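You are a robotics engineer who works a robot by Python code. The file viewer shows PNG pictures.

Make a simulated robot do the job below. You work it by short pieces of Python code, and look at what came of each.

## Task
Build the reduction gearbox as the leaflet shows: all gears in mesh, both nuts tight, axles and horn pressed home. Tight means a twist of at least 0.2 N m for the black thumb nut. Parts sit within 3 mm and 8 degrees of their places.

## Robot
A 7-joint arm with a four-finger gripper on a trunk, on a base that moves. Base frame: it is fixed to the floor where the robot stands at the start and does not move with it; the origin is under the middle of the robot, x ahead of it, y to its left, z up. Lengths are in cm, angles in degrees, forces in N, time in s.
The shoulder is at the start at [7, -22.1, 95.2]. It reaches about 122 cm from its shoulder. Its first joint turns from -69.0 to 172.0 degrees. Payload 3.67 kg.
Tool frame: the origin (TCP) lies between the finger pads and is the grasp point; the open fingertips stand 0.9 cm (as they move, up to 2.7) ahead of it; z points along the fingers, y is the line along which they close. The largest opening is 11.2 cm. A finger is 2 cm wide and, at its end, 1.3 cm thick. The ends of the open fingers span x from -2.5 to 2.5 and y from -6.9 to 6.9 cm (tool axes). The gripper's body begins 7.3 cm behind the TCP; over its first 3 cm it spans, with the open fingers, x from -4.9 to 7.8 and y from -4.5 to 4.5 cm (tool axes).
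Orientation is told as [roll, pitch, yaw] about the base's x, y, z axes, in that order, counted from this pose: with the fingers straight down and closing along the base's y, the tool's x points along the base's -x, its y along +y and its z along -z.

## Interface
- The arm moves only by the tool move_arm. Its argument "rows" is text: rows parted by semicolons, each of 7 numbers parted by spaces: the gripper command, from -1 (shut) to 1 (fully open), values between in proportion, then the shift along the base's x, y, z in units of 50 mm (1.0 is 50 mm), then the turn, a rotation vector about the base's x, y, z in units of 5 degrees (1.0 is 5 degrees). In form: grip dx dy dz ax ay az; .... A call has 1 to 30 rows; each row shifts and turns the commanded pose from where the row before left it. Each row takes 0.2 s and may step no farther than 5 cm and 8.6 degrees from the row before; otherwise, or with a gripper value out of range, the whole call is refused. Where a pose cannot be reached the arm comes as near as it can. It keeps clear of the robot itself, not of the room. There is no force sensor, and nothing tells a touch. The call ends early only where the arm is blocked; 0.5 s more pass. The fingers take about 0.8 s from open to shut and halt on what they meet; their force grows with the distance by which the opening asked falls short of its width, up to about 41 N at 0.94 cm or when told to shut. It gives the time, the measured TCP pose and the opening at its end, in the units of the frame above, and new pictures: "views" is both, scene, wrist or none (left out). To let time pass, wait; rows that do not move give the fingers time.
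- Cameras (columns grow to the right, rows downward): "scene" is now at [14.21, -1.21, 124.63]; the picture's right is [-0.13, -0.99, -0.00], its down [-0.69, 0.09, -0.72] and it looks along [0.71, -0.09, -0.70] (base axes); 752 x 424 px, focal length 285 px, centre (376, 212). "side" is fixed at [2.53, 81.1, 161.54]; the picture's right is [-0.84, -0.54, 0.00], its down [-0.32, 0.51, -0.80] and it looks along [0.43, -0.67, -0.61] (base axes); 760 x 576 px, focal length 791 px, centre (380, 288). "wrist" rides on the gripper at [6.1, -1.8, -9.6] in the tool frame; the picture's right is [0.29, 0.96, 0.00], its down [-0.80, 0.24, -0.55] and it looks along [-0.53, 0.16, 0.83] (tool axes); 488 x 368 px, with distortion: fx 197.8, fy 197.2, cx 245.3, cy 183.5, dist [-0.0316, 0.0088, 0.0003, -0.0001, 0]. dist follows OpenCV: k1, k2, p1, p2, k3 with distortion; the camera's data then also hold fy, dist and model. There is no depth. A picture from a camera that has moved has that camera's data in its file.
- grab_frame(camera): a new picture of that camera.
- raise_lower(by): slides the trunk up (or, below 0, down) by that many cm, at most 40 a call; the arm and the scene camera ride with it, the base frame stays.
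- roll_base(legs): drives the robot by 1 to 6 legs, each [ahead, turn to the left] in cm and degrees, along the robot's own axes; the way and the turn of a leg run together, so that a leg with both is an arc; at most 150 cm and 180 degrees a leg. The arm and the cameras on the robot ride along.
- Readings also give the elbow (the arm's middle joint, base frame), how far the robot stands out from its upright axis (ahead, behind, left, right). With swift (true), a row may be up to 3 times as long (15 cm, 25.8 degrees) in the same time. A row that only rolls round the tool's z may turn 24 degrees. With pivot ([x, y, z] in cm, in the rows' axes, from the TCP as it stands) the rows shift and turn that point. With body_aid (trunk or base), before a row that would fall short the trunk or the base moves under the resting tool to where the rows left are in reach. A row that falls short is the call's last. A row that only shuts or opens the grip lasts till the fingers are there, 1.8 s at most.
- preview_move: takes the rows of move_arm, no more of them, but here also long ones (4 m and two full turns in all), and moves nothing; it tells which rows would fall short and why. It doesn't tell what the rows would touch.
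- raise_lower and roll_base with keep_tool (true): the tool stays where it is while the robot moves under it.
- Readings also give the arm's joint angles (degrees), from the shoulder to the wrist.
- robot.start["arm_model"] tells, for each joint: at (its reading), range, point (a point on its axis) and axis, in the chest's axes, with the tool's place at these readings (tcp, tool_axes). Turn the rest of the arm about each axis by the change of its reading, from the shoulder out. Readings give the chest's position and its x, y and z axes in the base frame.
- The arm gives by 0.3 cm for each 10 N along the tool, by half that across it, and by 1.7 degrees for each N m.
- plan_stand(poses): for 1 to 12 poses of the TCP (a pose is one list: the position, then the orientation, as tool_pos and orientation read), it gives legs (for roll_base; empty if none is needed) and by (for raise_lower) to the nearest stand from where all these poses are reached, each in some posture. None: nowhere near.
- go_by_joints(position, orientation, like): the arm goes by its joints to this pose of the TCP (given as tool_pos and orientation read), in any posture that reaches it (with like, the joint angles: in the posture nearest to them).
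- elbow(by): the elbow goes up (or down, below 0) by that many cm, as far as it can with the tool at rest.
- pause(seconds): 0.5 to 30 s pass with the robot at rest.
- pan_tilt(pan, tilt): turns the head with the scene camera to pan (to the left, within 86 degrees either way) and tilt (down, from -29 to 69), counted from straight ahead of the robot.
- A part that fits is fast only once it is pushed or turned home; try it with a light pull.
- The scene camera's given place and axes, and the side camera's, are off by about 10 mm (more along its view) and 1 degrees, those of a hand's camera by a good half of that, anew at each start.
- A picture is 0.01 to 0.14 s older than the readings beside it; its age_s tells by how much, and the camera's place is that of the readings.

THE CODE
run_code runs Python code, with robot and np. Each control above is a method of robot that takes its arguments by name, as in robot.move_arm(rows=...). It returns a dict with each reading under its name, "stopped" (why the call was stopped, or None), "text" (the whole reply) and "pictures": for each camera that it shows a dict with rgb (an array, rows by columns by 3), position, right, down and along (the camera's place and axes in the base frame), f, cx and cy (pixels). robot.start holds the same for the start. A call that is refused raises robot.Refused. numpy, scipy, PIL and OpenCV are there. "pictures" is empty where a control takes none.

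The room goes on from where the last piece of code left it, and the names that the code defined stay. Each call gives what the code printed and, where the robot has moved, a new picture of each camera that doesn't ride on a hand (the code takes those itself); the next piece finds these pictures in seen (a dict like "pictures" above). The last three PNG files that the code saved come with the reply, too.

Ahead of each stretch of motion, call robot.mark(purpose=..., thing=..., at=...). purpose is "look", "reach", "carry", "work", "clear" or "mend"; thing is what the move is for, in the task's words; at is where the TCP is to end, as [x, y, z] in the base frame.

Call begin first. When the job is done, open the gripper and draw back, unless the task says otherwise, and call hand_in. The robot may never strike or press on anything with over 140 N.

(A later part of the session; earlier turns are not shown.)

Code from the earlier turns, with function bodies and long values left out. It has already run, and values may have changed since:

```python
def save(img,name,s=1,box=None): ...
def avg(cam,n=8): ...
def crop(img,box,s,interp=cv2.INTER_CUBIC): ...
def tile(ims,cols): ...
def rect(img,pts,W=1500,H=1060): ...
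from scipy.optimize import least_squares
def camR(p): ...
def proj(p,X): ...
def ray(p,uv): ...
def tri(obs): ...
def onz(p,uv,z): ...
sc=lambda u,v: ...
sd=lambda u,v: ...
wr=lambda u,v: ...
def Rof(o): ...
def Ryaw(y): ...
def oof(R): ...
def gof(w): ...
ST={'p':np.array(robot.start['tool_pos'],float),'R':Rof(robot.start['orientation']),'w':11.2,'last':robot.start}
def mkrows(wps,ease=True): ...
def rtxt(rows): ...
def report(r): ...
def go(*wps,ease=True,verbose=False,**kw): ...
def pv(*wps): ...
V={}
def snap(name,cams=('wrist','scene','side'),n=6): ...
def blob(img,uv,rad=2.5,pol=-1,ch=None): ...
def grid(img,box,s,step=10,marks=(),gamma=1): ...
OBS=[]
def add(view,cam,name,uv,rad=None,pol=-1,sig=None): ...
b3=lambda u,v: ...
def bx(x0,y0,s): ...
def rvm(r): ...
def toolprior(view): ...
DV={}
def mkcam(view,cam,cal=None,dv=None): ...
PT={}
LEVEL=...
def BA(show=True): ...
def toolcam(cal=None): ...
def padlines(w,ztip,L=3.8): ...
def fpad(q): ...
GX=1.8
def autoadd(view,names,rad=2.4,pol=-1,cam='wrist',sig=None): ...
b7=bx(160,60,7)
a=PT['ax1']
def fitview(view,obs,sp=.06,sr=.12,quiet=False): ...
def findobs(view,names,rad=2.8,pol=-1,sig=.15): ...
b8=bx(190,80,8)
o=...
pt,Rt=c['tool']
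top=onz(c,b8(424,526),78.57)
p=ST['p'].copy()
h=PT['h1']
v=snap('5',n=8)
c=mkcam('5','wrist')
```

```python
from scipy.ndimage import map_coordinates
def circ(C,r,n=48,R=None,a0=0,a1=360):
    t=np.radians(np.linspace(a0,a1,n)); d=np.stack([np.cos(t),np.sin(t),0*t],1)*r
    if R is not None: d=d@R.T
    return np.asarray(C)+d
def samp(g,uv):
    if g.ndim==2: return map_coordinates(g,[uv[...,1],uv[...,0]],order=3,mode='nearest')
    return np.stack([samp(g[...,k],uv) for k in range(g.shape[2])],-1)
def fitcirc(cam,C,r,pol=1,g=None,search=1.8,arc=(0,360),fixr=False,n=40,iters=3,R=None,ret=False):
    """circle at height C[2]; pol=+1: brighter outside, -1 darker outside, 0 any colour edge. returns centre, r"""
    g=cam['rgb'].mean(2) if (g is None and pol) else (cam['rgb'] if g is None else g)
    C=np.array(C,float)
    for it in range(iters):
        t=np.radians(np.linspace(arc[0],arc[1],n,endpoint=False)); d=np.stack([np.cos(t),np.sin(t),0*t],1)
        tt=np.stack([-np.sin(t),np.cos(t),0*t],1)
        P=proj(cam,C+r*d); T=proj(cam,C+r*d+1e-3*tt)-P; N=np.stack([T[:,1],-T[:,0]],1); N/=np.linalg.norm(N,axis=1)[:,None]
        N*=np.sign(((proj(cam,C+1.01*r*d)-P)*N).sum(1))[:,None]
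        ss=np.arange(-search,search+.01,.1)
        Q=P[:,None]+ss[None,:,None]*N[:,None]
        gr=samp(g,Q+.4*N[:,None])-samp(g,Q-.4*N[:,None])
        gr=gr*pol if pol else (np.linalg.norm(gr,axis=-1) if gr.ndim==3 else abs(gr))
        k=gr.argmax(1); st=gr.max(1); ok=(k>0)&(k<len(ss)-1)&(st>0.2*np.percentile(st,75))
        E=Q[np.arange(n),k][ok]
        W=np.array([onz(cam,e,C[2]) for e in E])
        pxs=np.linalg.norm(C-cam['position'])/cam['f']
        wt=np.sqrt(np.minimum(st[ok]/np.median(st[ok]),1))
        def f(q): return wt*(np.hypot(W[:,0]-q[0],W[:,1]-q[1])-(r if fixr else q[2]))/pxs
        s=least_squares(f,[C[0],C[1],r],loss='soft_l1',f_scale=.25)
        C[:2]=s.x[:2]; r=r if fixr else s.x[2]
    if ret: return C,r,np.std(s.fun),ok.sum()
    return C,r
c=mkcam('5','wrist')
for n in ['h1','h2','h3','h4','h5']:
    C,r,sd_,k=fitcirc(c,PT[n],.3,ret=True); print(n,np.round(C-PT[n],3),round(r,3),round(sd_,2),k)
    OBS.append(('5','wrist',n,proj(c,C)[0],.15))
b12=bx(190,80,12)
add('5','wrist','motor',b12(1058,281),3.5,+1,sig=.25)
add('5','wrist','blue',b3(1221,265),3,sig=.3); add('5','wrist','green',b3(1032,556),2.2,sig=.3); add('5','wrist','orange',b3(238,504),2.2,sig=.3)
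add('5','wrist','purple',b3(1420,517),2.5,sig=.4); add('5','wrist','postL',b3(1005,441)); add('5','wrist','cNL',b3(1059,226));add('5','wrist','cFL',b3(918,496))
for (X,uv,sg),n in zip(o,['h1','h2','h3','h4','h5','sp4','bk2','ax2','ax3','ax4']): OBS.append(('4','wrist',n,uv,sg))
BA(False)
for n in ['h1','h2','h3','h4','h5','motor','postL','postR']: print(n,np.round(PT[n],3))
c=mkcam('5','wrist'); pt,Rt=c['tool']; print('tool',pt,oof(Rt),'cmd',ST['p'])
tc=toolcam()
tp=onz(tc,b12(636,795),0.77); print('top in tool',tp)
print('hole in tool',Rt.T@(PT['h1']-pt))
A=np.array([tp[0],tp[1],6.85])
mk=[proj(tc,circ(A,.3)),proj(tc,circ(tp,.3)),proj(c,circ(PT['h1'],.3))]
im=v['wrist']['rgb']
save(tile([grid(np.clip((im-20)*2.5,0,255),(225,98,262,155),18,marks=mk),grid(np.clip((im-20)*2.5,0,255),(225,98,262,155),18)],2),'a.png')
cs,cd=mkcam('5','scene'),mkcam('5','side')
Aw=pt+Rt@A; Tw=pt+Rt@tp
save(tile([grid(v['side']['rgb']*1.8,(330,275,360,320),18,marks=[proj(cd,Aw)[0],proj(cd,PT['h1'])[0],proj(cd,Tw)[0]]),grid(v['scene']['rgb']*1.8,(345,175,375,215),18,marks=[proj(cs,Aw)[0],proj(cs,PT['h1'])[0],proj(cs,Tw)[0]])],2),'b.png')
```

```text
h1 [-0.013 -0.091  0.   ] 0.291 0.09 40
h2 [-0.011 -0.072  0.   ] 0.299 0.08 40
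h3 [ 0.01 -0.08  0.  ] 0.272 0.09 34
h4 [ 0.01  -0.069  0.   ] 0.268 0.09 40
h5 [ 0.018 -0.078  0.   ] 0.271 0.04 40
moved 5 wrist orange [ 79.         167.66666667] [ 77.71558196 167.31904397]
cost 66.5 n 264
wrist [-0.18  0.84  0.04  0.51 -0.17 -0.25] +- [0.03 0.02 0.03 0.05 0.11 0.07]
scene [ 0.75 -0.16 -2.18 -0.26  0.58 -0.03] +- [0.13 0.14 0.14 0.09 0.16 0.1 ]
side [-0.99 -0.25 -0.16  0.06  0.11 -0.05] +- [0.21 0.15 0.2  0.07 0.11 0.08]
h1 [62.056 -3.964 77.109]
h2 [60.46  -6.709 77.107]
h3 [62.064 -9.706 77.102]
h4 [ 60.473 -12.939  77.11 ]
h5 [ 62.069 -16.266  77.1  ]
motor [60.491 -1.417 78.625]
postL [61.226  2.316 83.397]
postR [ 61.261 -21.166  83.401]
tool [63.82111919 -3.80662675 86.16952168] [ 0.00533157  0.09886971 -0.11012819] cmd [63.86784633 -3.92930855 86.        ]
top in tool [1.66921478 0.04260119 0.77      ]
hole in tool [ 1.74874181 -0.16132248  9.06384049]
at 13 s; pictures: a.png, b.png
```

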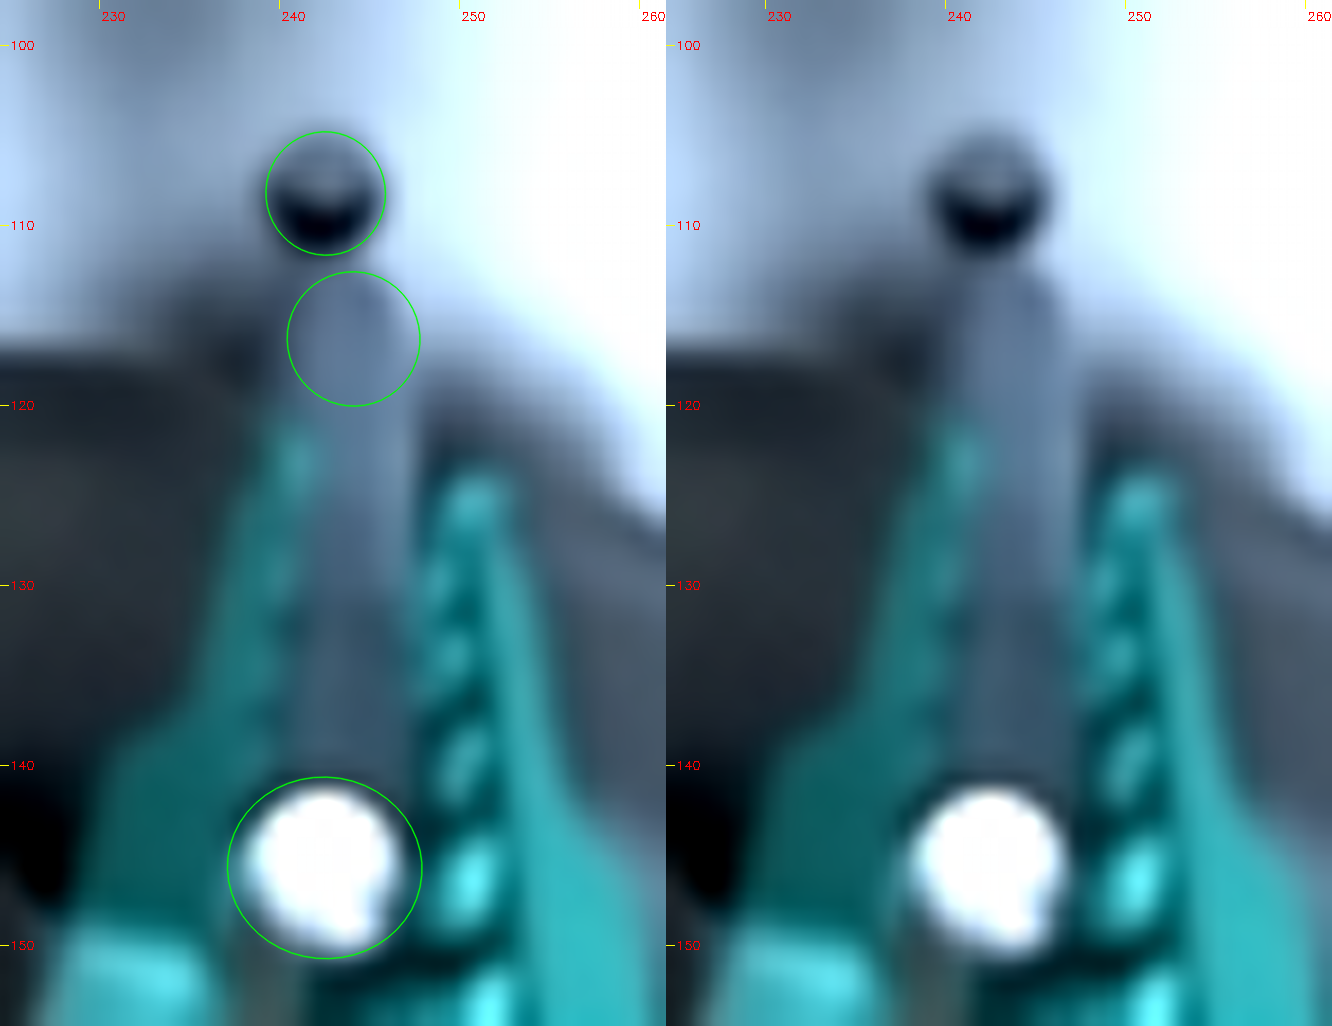

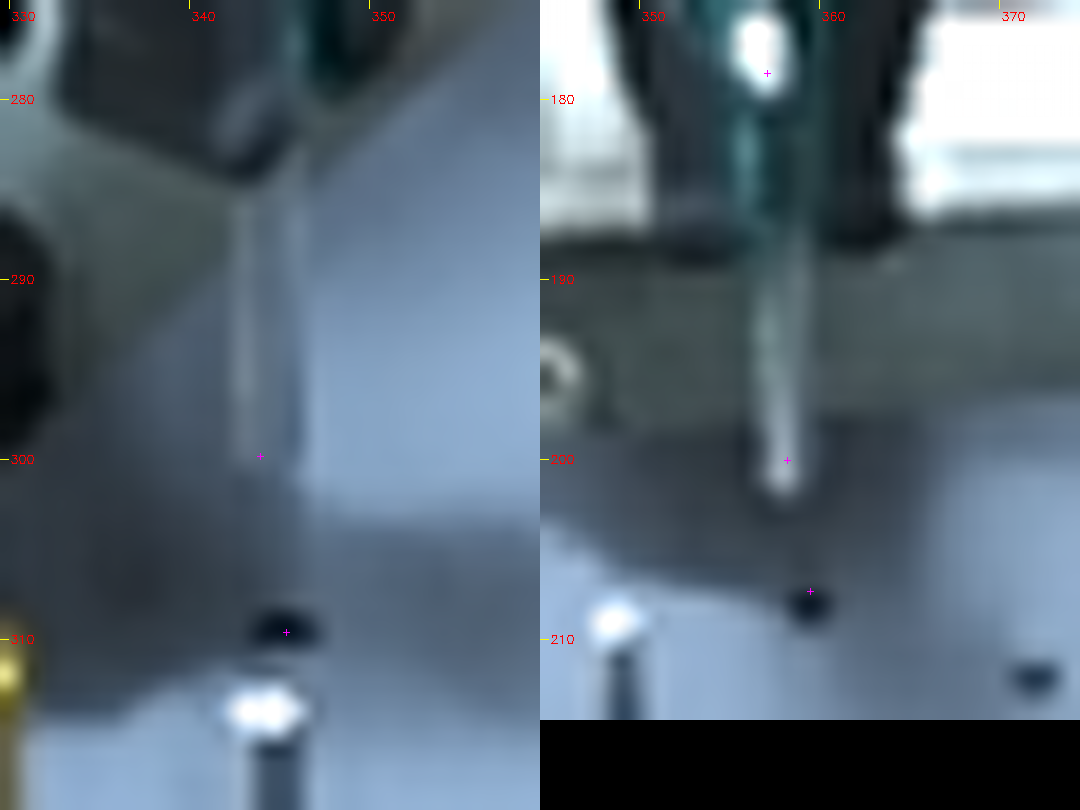

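```python
HN=['h1','h2','h3','h4','h5']
def holeobs(view,names,r=.28,sig=.15):
    c=mkcam(view,'wrist'); out=[]
    for n in names:
        uv=proj(c,PT[n])[0]
        if not(6<uv[0]<482 and 6<uv[1]<300): continue
        C,rr,sd_,k=fitcirc(c,PT[n],r,ret=True,search=2.2)
        if k>25 and sd_<.3 and abs(rr-r)<.06: out.append((PT[n],proj(c,C)[0],sig))
        else: print('skip',n,rr,sd_,k)
    return out
go(dict(p=ST['p']+[-.05,-.16,-1.9],v=5))
v=snap('6',n=8)
c=fitview('6',holeobs('6',HN[1:])+[(PT['motor'],blob(v['wrist']['rgb'],proj(mkcam('6','wrist'),PT['motor'])[0],3.5,1),.25)])
pt,Rt=c['tool']; print('hole in tool',Rt.T@(PT['h1']-pt))
A=np.array([1.7,0,6.85])
mk=[proj(tc,circ(A,.26)),proj(c,circ(PT['h1'],.29))]
im=v['wrist']['rgb']
save(tile([grid(np.clip((im-10)*2.5,0,255),(225,98,262,155),18,marks=mk),grid(np.clip((im-10)*2.5,0,255),(225,98,262,155),18)],2),'a.png')
Aw=pt+Rt@A
save(tile([grid(v['side']['rgb']*1.8,(330,275,360,320),18,marks=[proj(cd,Aw)[0],proj(cd,PT['h1'])[0]]),grid(v['scene']['rgb']*1.8,(345,175,375,215),18,marks=[proj(cs,Aw)[0],proj(cs,PT['h1'])[0]])],2),'b.png')
```

```text
t=13.9 pos=[63.86, -4.07, 84.15] ori=[0.0, 0.1, -0.1] open=0.62 | meas-cmd=[0.04 0.02 0.05] drot=[ 0.   0.1 -0.1] stopped=None q=[107.0, 36.1, 82.7, 114.1, 103.6, 87.1, -103.1]
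skip h3 0.2712613091789528 0.3873926533327912 40
view 6 dv [-0.03 -0.01 -0.    0.    0.02 -0.02] res [[0.1, 0.05], [-0.09, -0.1], [0.04, 0.04], [-0.13, -0.03]] tool [63.82  -4.047 84.18 ] [ 0.05  0.12 -0.12] tool-cmd [0.002 0.042 0.08 ]
hole in tool [1.74886217 0.07297959 7.07451706]
at 14 s; pictures: scene, side, a.png, b.png
```

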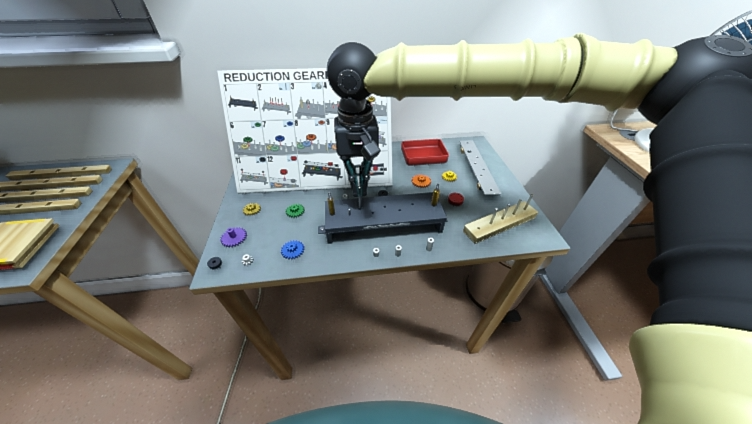

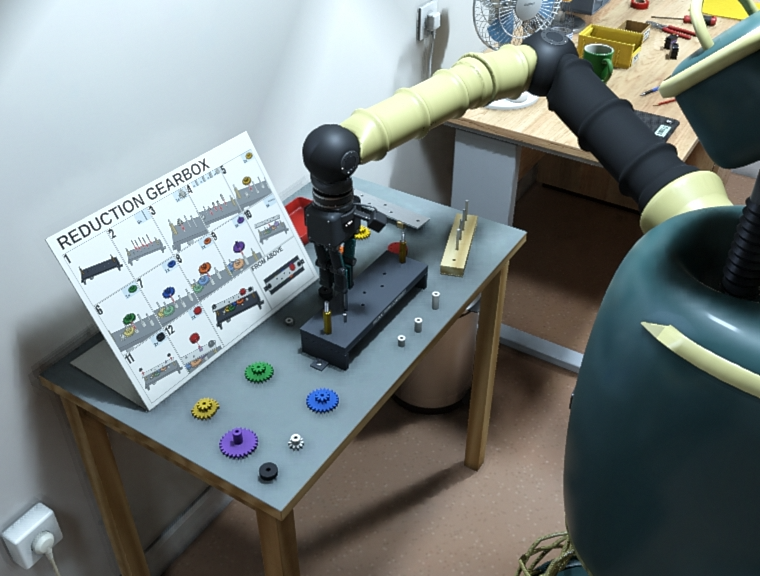

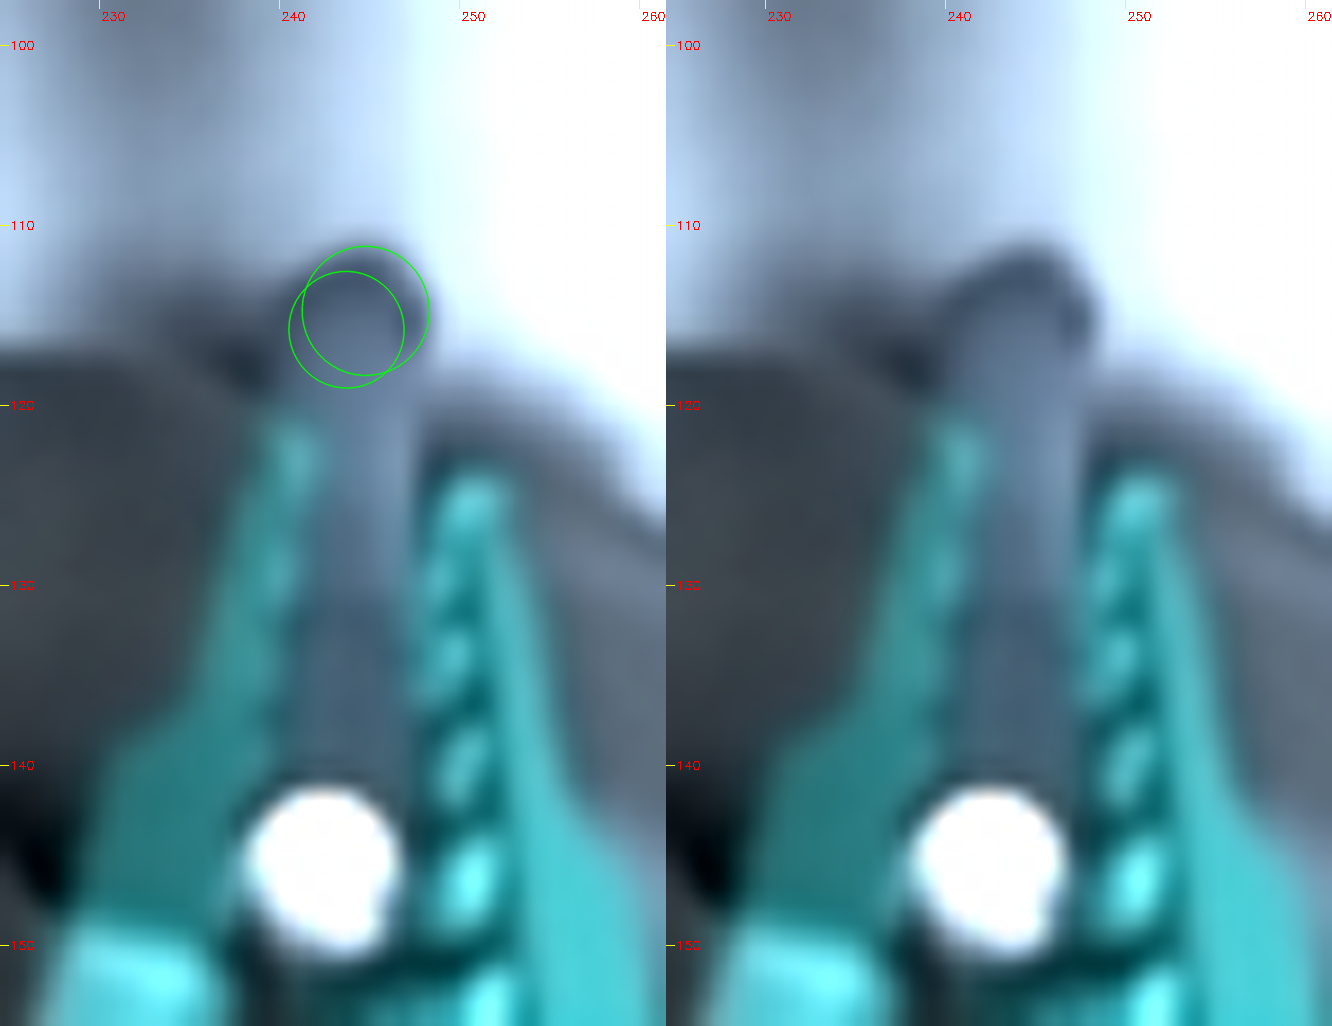

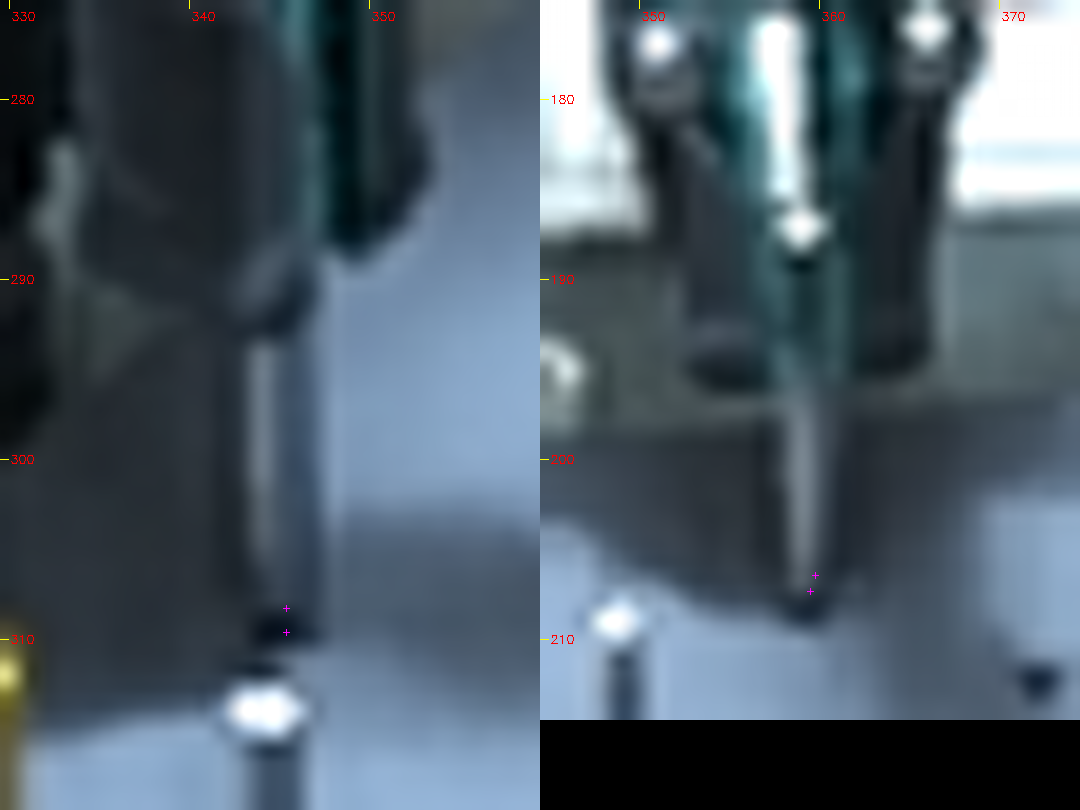

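```python
robot.mark(purpose='work',thing='first axle',at=[63.78,-4.03,82.6])
p=ST['p'].copy()
go(dict(p=p+[-.04,.06,-.1],v=2),dict(p=p+[-.04,.06,-1.1],v=2),ease=False)
v=snap('7',n=6)
def basefit(view,names=None,motor=True):
    o=holeobs(view,names)
    if motor:
        uv=proj(mkcam(view,'wrist'),PT['motor'])[0]
        if 8<uv[0]<480: o.append((PT['motor'],blob(V[view]['wrist']['rgb'],uv,3.5,1),.25))
    return fitview(view,o)
c=basefit('7',HN[1:])
pt,Rt=c['tool']; print('hole in tool',Rt.T@(PT['h1']-pt))
im=v['wrist']['rgb']
save(tile([grid(np.clip((im-10)*2.5,0,255),(225,98,262,155),18,marks=[proj(c,circ(PT['h1'],.29))]),grid(np.clip((im-10)*2.5,0,255),(225,98,262,155),18)],2),'a.png')
```

```text
t=15.0 pos=[63.91, -3.9, 83.0] ori=[0.0, 0.1, -0.1] open=0.62 | meas-cmd=[0.13 0.13 0.  ] drot=[ 0.   0.1 -0.1] stopped=None q=[106.4, 36.1, 82.1, 114.3, 102.8, 86.3, -102.9]
skip h3 0.2691274334571665 0.3293473028098611 40
view 7 dv [-0.06 -0.01  0.04 -0.01  0.04 -0.07] res [[0.01, 0.04], [-0.06, -0.06], [0.03, 0.0], [0.04, 0.03]] tool [63.834 -3.95  83.054] [-0.02  0.15 -0.13] tool-cmd [0.056 0.079 0.054]
hole in tool [ 1.76254255 -0.01567627  5.95022269]
at 15 s; pictures: scene, side, a.png
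```

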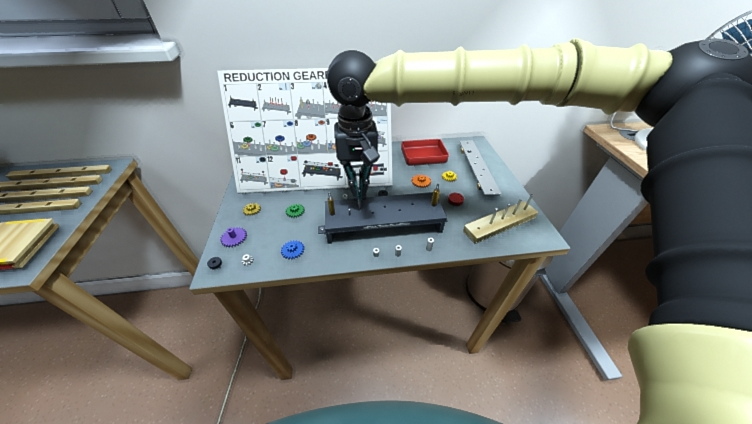

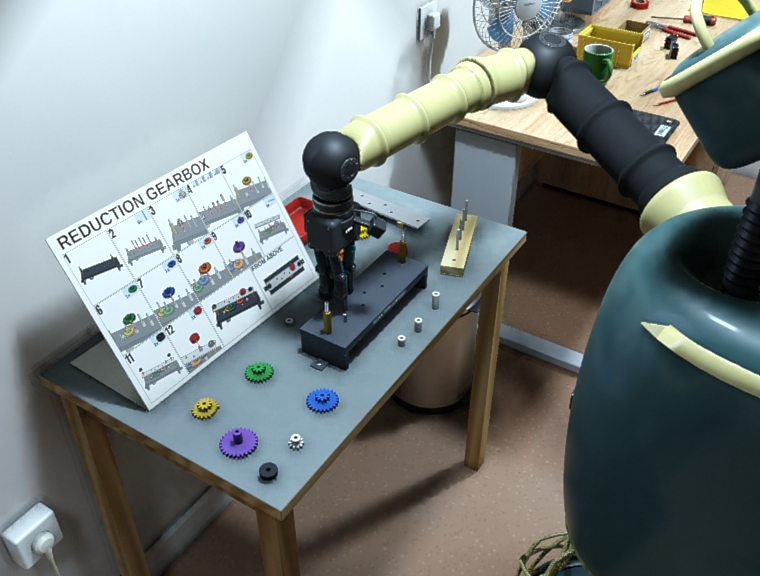

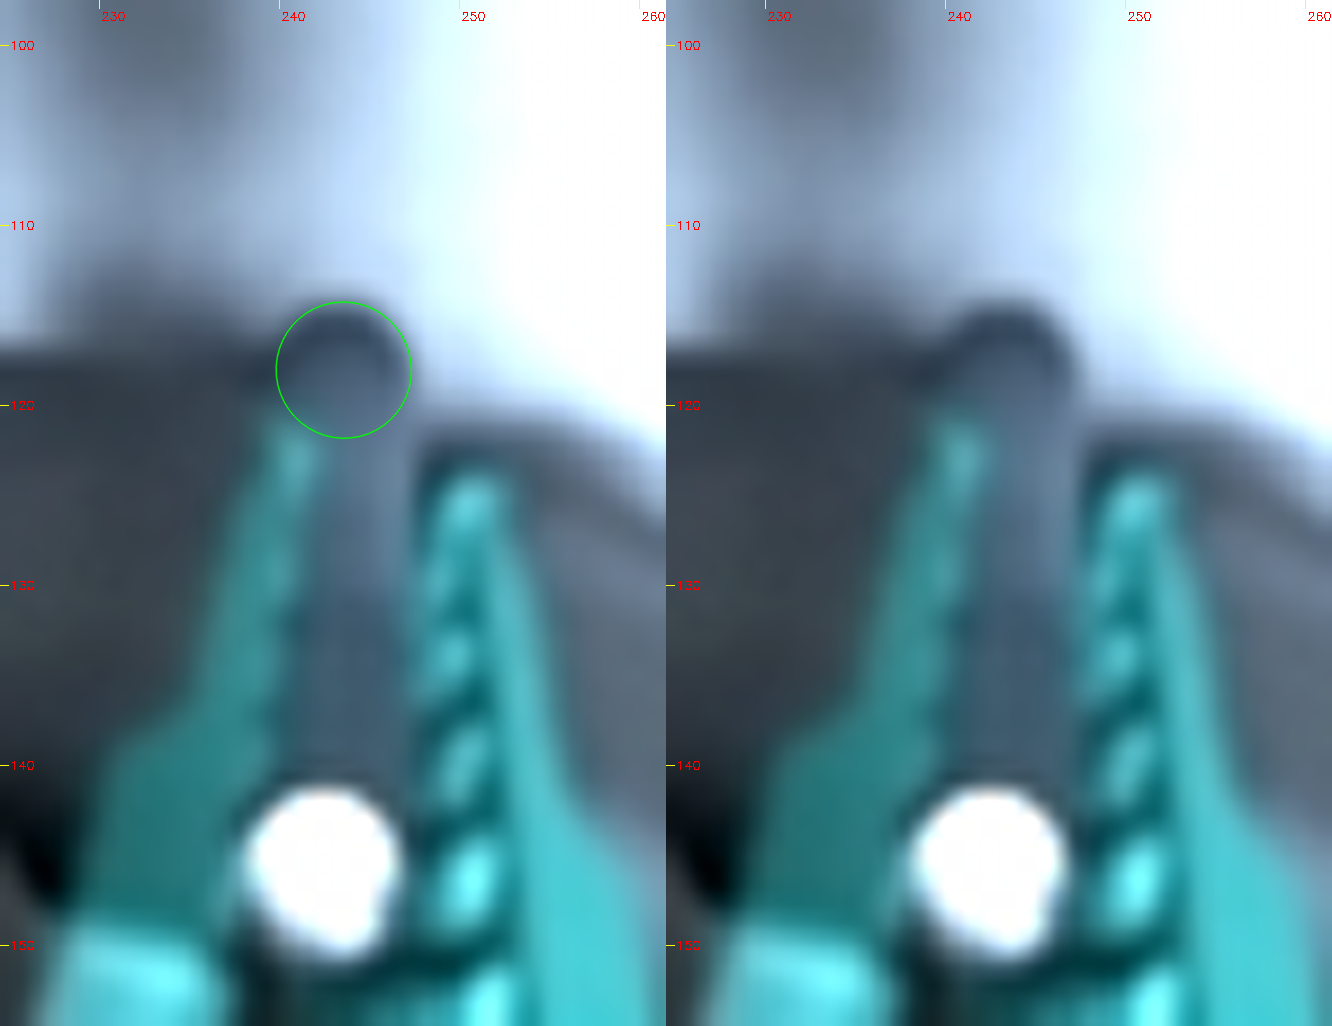

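```python
def axtop(view): return blob(V[view]['wrist']['rgb'],(242.4,145.3),5,+1)
go(dict(p=ST['p']+[.02,0,-.9],v=1.5),ease=False)
v=snap('8',n=6)
c=basefit('8',HN[1:]); pt,Rt=c['tool']; print('hole in tool',Rt.T@(PT['h1']-pt),axtop('7'),axtop('8'))
im=v['wrist']['rgb']
save(tile([grid(np.clip((im-10)*2.5,0,255),(225,98,262,155),18,marks=[proj(c,circ(PT['h1'],.29))]),grid(np.clip((im-10)*2.5,0,255),(225,98,262,155),18)],2),'a.png')
```

```text
t=16.0 pos=[63.82, -3.95, 82.73] ori=[0.0, 0.2, -0.1] open=0.62 | meas-cmd=[0.02 0.08 0.63] drot=[ 0.   0.2 -0.1] stopped=None q=[106.2, 36.0, 81.9, 114.2, 102.7, 86.1, -103.0]
skip h3 0.27207300219554253 0.32351077416937907 40
view 8 dv [ 0.    0.05  0.08 -0.03  0.01  0.  ] res [[0.1, 0.05], [-0.09, -0.02], [0.01, 0.01], [0.0, -0.05]] tool [63.857 -3.957 82.777] [ 0.02  0.17 -0.13] tool-cmd [0.059 0.072 0.677]
hole in tool [ 1.7838734  -0.01241507  5.67352624] [242.53903173 145.36256596] [242.33584456 145.50657882]
at 16 s; pictures: scene, side, a.png
```

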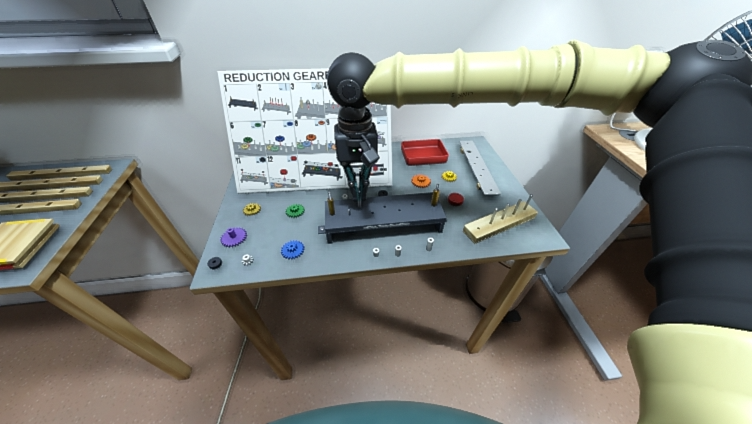

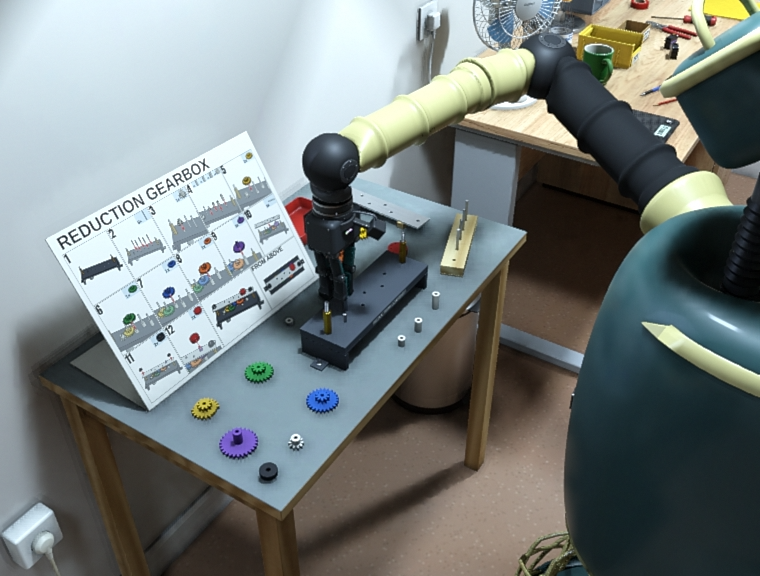

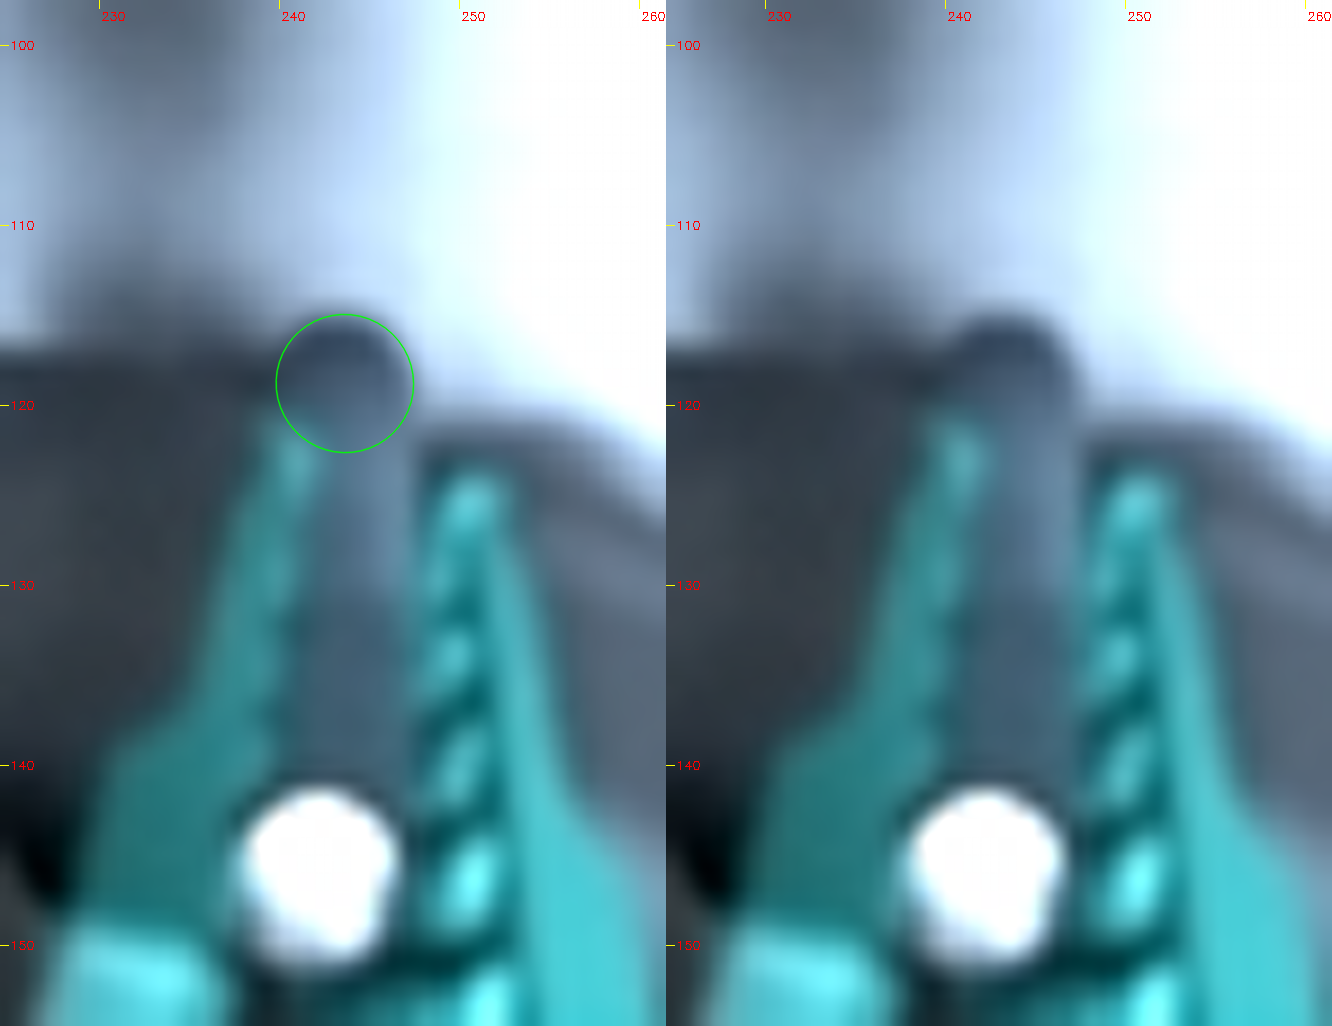

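```python
go(dict(p=ST['p']+[0,0,-.55],v=1.5),ease=False)
v=snap('9',n=6)
c=basefit('9',HN[1:]); pt,Rt=c['tool']; print('hole in tool',Rt.T@(PT['h1']-pt),axtop('8'),axtop('9'))
```

```text
t=16.8 pos=[63.84, -3.97, 82.57] ori=[0.0, 0.4, -0.1] open=0.62 | meas-cmd=[0.04 0.06 1.02] drot=[ 0.   0.4 -0.1] stopped=None q=[106.1, 36.0, 81.9, 114.1, 102.9, 86.1, -103.2]
skip h3 0.2716612142400829 0.3814992410790938 40
view 9 dv [-0.03  0.03  0.08 -0.    0.04 -0.02] res [[0.07, -0.01], [-0.13, -0.04], [0.05, 0.03], [0.04, 0.11]] tool [63.853 -3.954 82.688] [ 0.04  0.46 -0.11] tool-cmd [0.055 0.076 1.138]
hole in tool [ 1.75114617 -0.01795336  5.59360631] [242.33584456 145.50657882] [242.35849293 145.80580958]
at 17 s; pictures: scene, side
```

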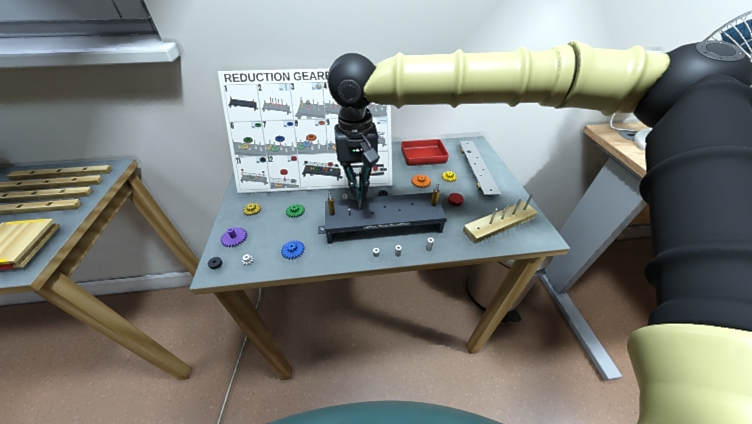

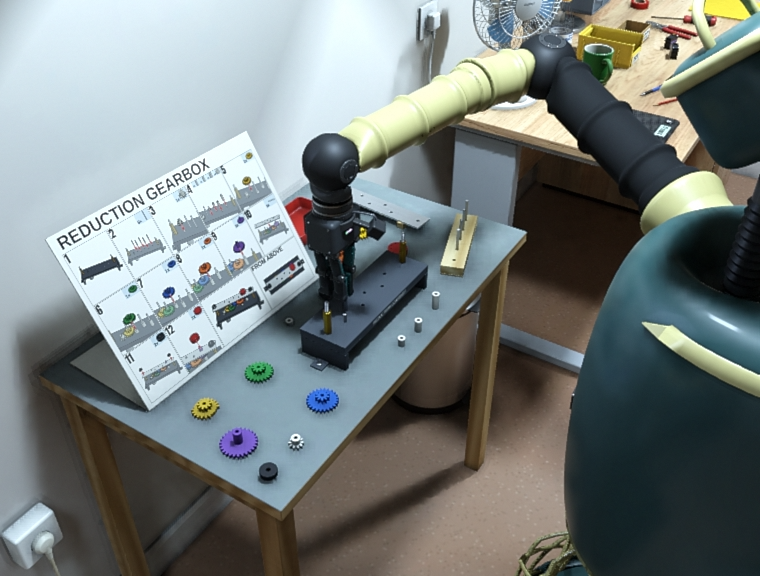

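```python
p=ST['p'].copy(); p[2]=82.9
go(dict(p=p,v=3),ease=False)
v=snap('10',n=6)
c=basefit('10',HN[1:]); pt,Rt=c['tool']; print('hole in tool',Rt.T@(PT['h1']-pt),axtop('9'),axtop('10'))
```

```text
t=17.6 pos=[63.83, -3.96, 82.58] ori=[-0.1, 0.2, -0.2] open=0.62 | meas-cmd=[ 0.03  0.07 -0.32] drot=[-0.1  0.2 -0.2] stopped=None q=[106.4, 35.9, 81.7, 114.3, 102.8, 86.1, -103.0]
skip h3 0.2748277159668247 0.36418656394381776 40
view 10 dv [0.03 0.03 0.05 0.02 0.03 0.01] res [[0.05, -0.04], [-0.13, -0.04], [0.07, 0.04], [0.02, 0.18]] tool [63.836 -3.945 82.664] [-0.11  0.23 -0.09] tool-cmd [ 0.039  0.084 -0.236]
hole in tool [ 1.75770097 -0.01084897  5.56223167] [242.35849293 145.80580958] [242.28116953 146.11516271]
at 18 s; pictures: scene, side
```

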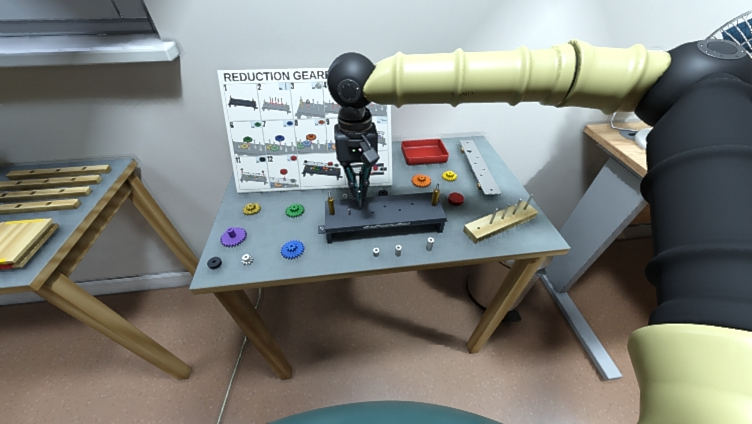

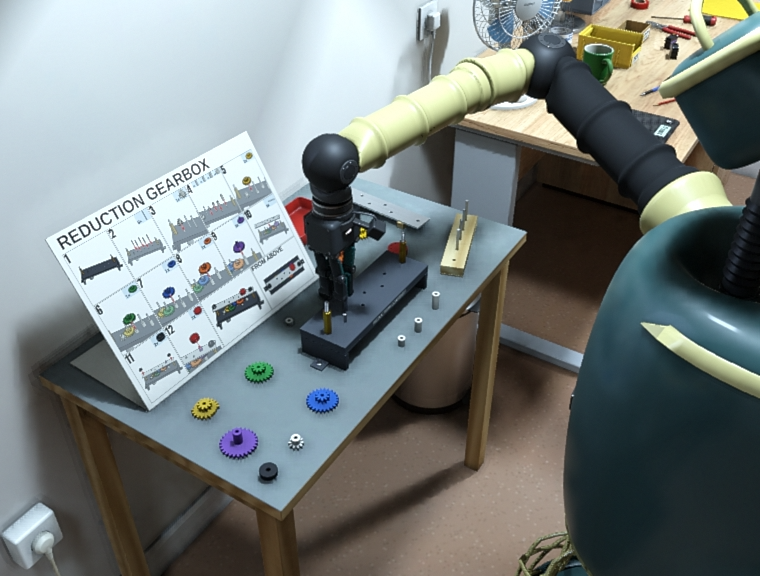

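```python
def flowrows(wps,acc=45,vmax=22,wmax=38):
    """smooth path through waypoints; each: p, yaw, w, v (cap on the way to it), r (corner radius)"""
    yaw0=ST.get('yaw',0.)
    K=[np.r_[ST['p'],yaw0,ST['w']]]; vs=[]; rs=[0]
    for wp in wps:
        k=K[-1].copy()
        if 'p' in wp: k[:3]=wp['p']
        if 'yaw' in wp: k[3]=wp['yaw']
        if 'w' in wp: k[4]=wp['w']
        K.append(k); vs.append(min(wp.get('v',vmax),vmax)); rs.append(wp.get('r',4))
    rs[-1]=0
    L=[max(np.linalg.norm(K[i+1][:3]-K[i][:3]),1e-3) for i in range(len(vs))]
    D=[];VV=[]
    cut=[0]+[min(rs[i],L[i-1]*.5,L[i]*.5) for i in range(1,len(K)-1)]+[0]
    for i in range(len(vs)):
        a=K[i]+(K[i+1]-K[i])*cut[i]/L[i]; b=K[i+1]-(K[i+1]-K[i])*cut[i+1]/L[i]
        for t in np.linspace(0,1,40,endpoint=False): D.append(a+(b-a)*t); VV.append(vs[i])
        if i+1<len(vs):
            c=K[i+1]+(K[i+2]-K[i+1])*cut[i+1]/L[i+1]
            for t in np.linspace(0,1,20,endpoint=False): D.append((1-t)**2*b+2*t*(1-t)*K[i+1]+t*t*c); VV.append(vs[i]*(1-t)+vs[i+1]*t)
    D.append(K[-1]); VV.append(vs[-1]); D=np.array(D); VV=np.array(VV,float)
    ds=np.maximum(np.linalg.norm(np.diff(D[:,:3],axis=0),axis=1),1e-7)
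    VV[0]=min(VV[0],3); VV[-1]=min(VV[-1],2)
    for i in range(1,len(D)): VV[i]=min(VV[i],np.sqrt(VV[i-1]**2+2*acc*ds[i-1]))
    for i in range(len(D)-2,-1,-1): VV[i]=min(VV[i],np.sqrt(VV[i+1]**2+2*acc*ds[i]))
    dt=np.maximum.reduce([2*ds/(VV[1:]+VV[:-1]),abs(np.diff(D[:,3]))/wmax,abs(np.diff(D[:,4]))/12])
    T=np.r_[0,np.cumsum(dt)]; n=max(1,int(np.ceil(T[-1]/.2)))
    S=np.stack([np.interp(np.linspace(0,T[-1],n+1),T,D[:,j]) for j in range(5)],1)
    rows=[[gof(S[i+1,4]),*((S[i+1,:3]-S[i,:3])/5),0,0,(S[i+1,3]-S[i,3])/5] for i in range(n)]
    return rows,K[-1]
def flow(*wps,grip=None,pre=None,dry=False,**kw):
    w0=ST['w']
    if pre is not None: ST['w']=pre
    rows,k=flowrows(wps,**kw); ST['w']=w0
    if pre is not None: rows=[[gof(pre),0,0,0,0,0,0]]+rows
    if grip is not None: rows.append([gof(grip),0,0,0,0,0,0])
    if dry:
        print(len(rows),robot.preview_move(rows=rtxt(rows[:30]))['text']); return
    for i in range(0,len(rows),30):
        r=robot.move_arm(rows=rtxt(rows[i:i+30]))
        if r['stopped']: print('STOPPED',r['text']); break
    ST['R']=rvm([0,0,k[3]-ST.get('yaw',0.)])@ST['R']
    ST.update(p=k[:3].copy(),yaw=k[3],w=k[4] if grip is None else grip)
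    report(r)
    if r['stopped']: raise RuntimeError('stopped')
    return r
ST['yaw']=0.
NV=[10]
def look(n=5,cams=('wrist','scene','side')):
    NV[0]+=1; k=str(NV[0]); snap(k,cams,n); return k
def fetch_axle(i):
    a=PT[f'ax{i}']; p=ST['p'].copy()
    robot.mark(purpose='clear',thing='axle',at=[p[0],p[1],87.3])
    # let go, rise and go on to the next axle in one motion
    robot.move_arm(rows=rtxt([[gof(1.9),0,0,-.03,0,0,0],[gof(1.9),0,0,0,0,0,0]])); ST['p'][2]-=.15; ST['w']=1.9
    robot.mark(purpose='reach',thing='axle',at=[a[0]+1.8,a[1],79.2])
    flow(dict(p=[p[0],p[1],87.6],v=14,r=2),dict(p=[a[0]+2.5,min(-25,a[1]+6),87.6],r=5),dict(p=[a[0]+1.8,a[1]-.04,84],r=2),dict(p=[a[0]+1.8,a[1]-.04,79.2],w=1.6,v=9),grip=0)
    k=look(); c=mkcam(k,'wrist'); pt,Rt=c['tool']
    zt=pt[2]-78.57; uv=axtop(k); tp=onz(toolcam(),uv,zt)
    print(k,'top px',uv,'in tool',tp,' by world',Rt.T@(a-pt))
    return k,tp
k,tp=fetch_axle(2)
save(grid(V[k]['wrist']['rgb'],(170,80,320,200),8),'a.png')
```

```text
t=21.5 pos=[58.39, -33.89, 79.15] ori=[0.2, 0.0, 0.0] open=0.61 | meas-cmd=[ 0.05  0.17 -0.05] drot=[0.2 0.  0. ] stopped=None q=[108.2, 70.9, 77.3, 124.6, 97.5, 90.3, -127.0]
11 top px [241.80879701 143.87421113] in tool [ 1.84298895 -0.04587385  0.57843906]  by world [ 1.86446583 -0.05434372  0.51973901]
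at 22 s; pictures: scene, side, a.png
```

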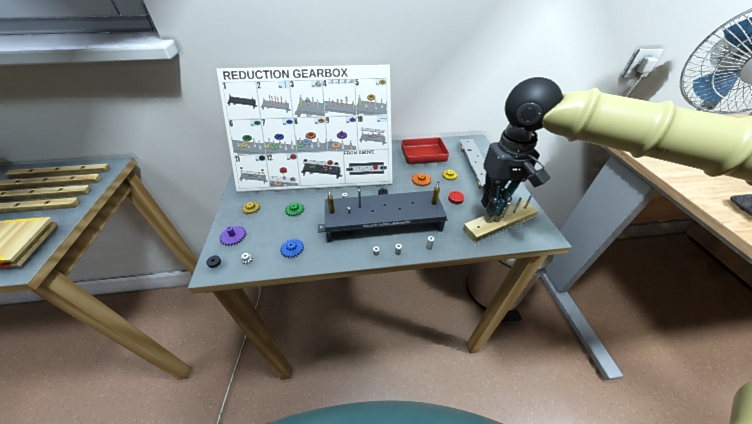

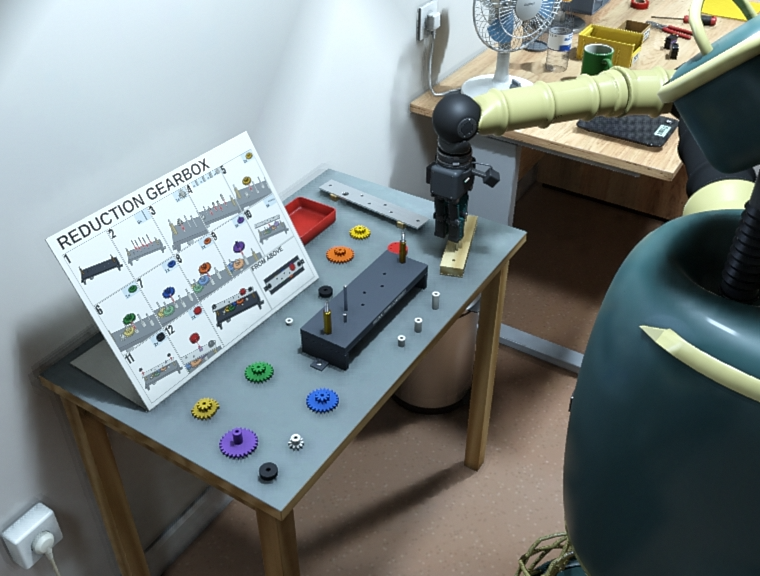

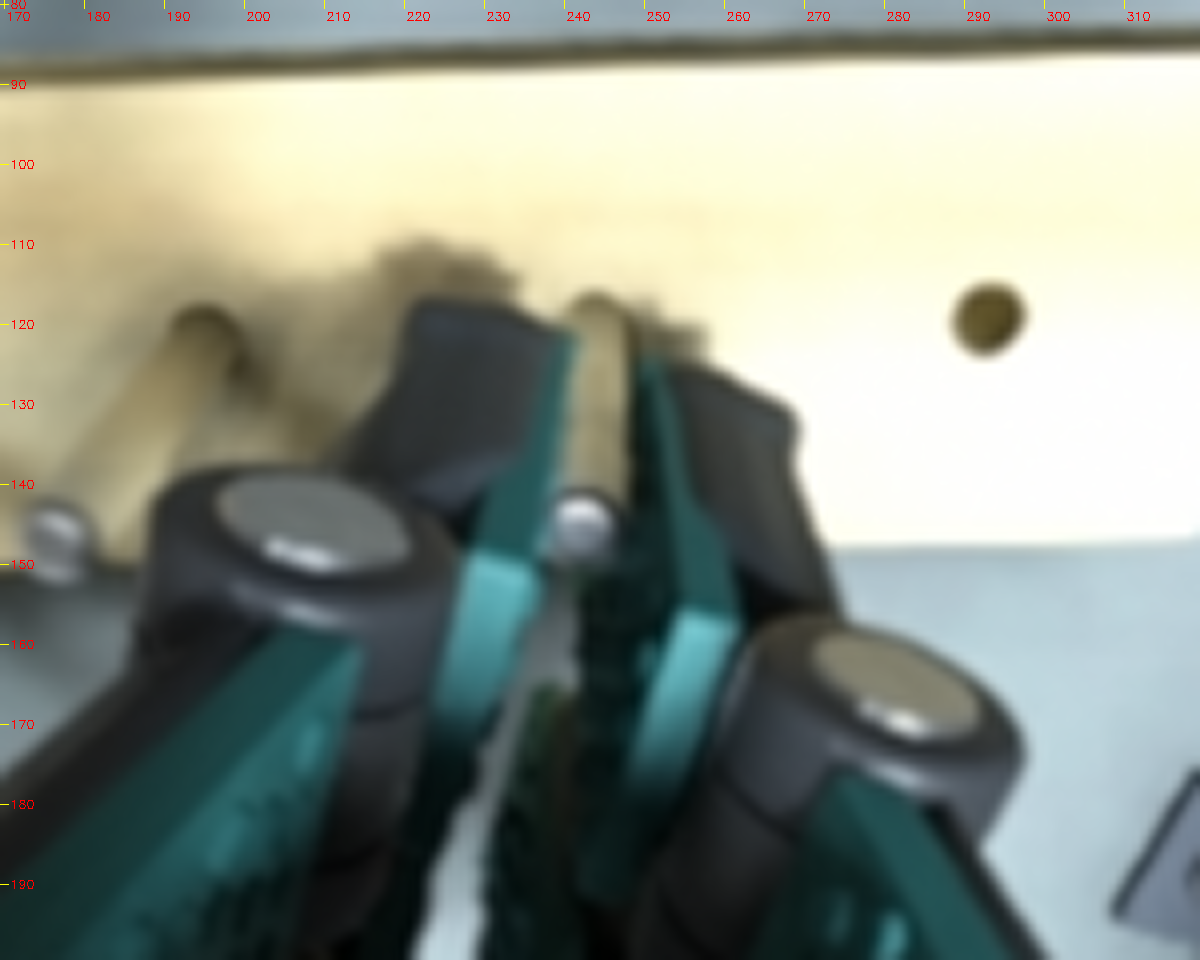

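```python
def entry_x(k):
    g=V[k]['wrist']['rgb'].mean(2); vs=np.arange(111,121,.05)
    prof=np.mean([samp(g,np.stack([u+0*vs,vs],1)) for u in (243,243.5,244)],0)
    d=np.gradient(prof); ve=vs[d.argmin()]
    pt,Rt=mkcam(k,'wrist')['tool']; 
    return onz(toolcam(),(243.5,ve),pt[2]-74.06)[0],ve,pt[2]
e4=entry_x('4'); print(e4,entry_x(k))
XOFF=e4[0]-1.755
def carry_axle(i,k):
    gx=entry_x(k)[0]-XOFF; zt=entry_x(k)[2]-78.57
    h=PT[f'h{i}']; p=ST['p'].copy(); print('gx',gx,'zt',zt)
    zh=h[2]+6.08+zt+.35-.05
    tgt=np.array([h[0]+gx-.02,h[1]-.07,zh])
    robot.mark(purpose='carry',thing='axle',at=list(tgt-[0,0,1.6]))
    flow(dict(p=p+[0,0,3.5],v=9,r=1.5),dict(p=[p[0]+.5,max(p[1]+2,-33),91.6],r=5),dict(p=[tgt[0],tgt[1]-1,91.6],r=3.5),dict(p=tgt+[0,0,2.5],r=1),dict(p=tgt,v=7))
    k2=look()
    c=basefit(k2,[n for n in HN if int(n[1])>i]); pt,Rt=c['tool']
    ht=Rt.T@(h-pt); print('hole in tool',ht,'axle',gx)
    im=V[k2]['wrist']['rgb']; mk=[proj(tc,circ([gx,-.01,zt+6.08],.26)),proj(c,circ(h,.29))]
    save(tile([grid(np.clip((im-10)*2.5,0,255),(225,98,262,155),18,marks=mk),grid(np.clip((im-10)*2.5,0,255),(225,98,262,155),18)],2),'a.png')
    save(grid(im,(0,0,488,300),3,step=20,marks=[proj(c,PT[n])[0] for n in PT]),'b.png')
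    return gx,zt,Rt@(ht-[gx,-.01,ht[2]]),k2
gx,zt,corr,k2=carry_axle(2,k); print(corr)
```

```text
(np.float64(2.0765394506577635), np.float64(116.09999999999971), np.float64(79.35153501614188)) (np.float64(2.1357883367728303), np.float64(115.99999999999972), np.float64(79.14843906258287))
gx 1.8142488861150667 zt 0.5784390625828735
t=25.0 pos=[62.22, -6.7, 83.83] ori=[0.2, 0.0, 0.0] open=0.61 | meas-cmd=[-0.03  0.08 -0.24] drot=[0.2 0.  0. ] stopped=None q=[107.5, 39.6, 82.3, 117.3, 103.6, 87.0, -103.6]
skip h3 0.27159163878611614 0.5240723388051521 40
skip h4 0.2685190819436664 0.3279216878570159 40
view 12 dv [-0.05 -0.01  0.09 -0.06  0.01  0.1 ] res [[-0.05, 0.04], [0.16, -0.12]] tool [62.238 -6.721 83.951] [0.14 0.1  0.13] tool-cmd [-0.016  0.059 -0.114]
hole in tool [ 1.76634477e+00 -9.57782949e-04  6.84727803e+00] axle 1.8142488861150667
[ 4.78839883e-02  9.14800182e-03 -6.15661121e-05]
at 25 s; pictures: scene, side, a.png, b.png
```

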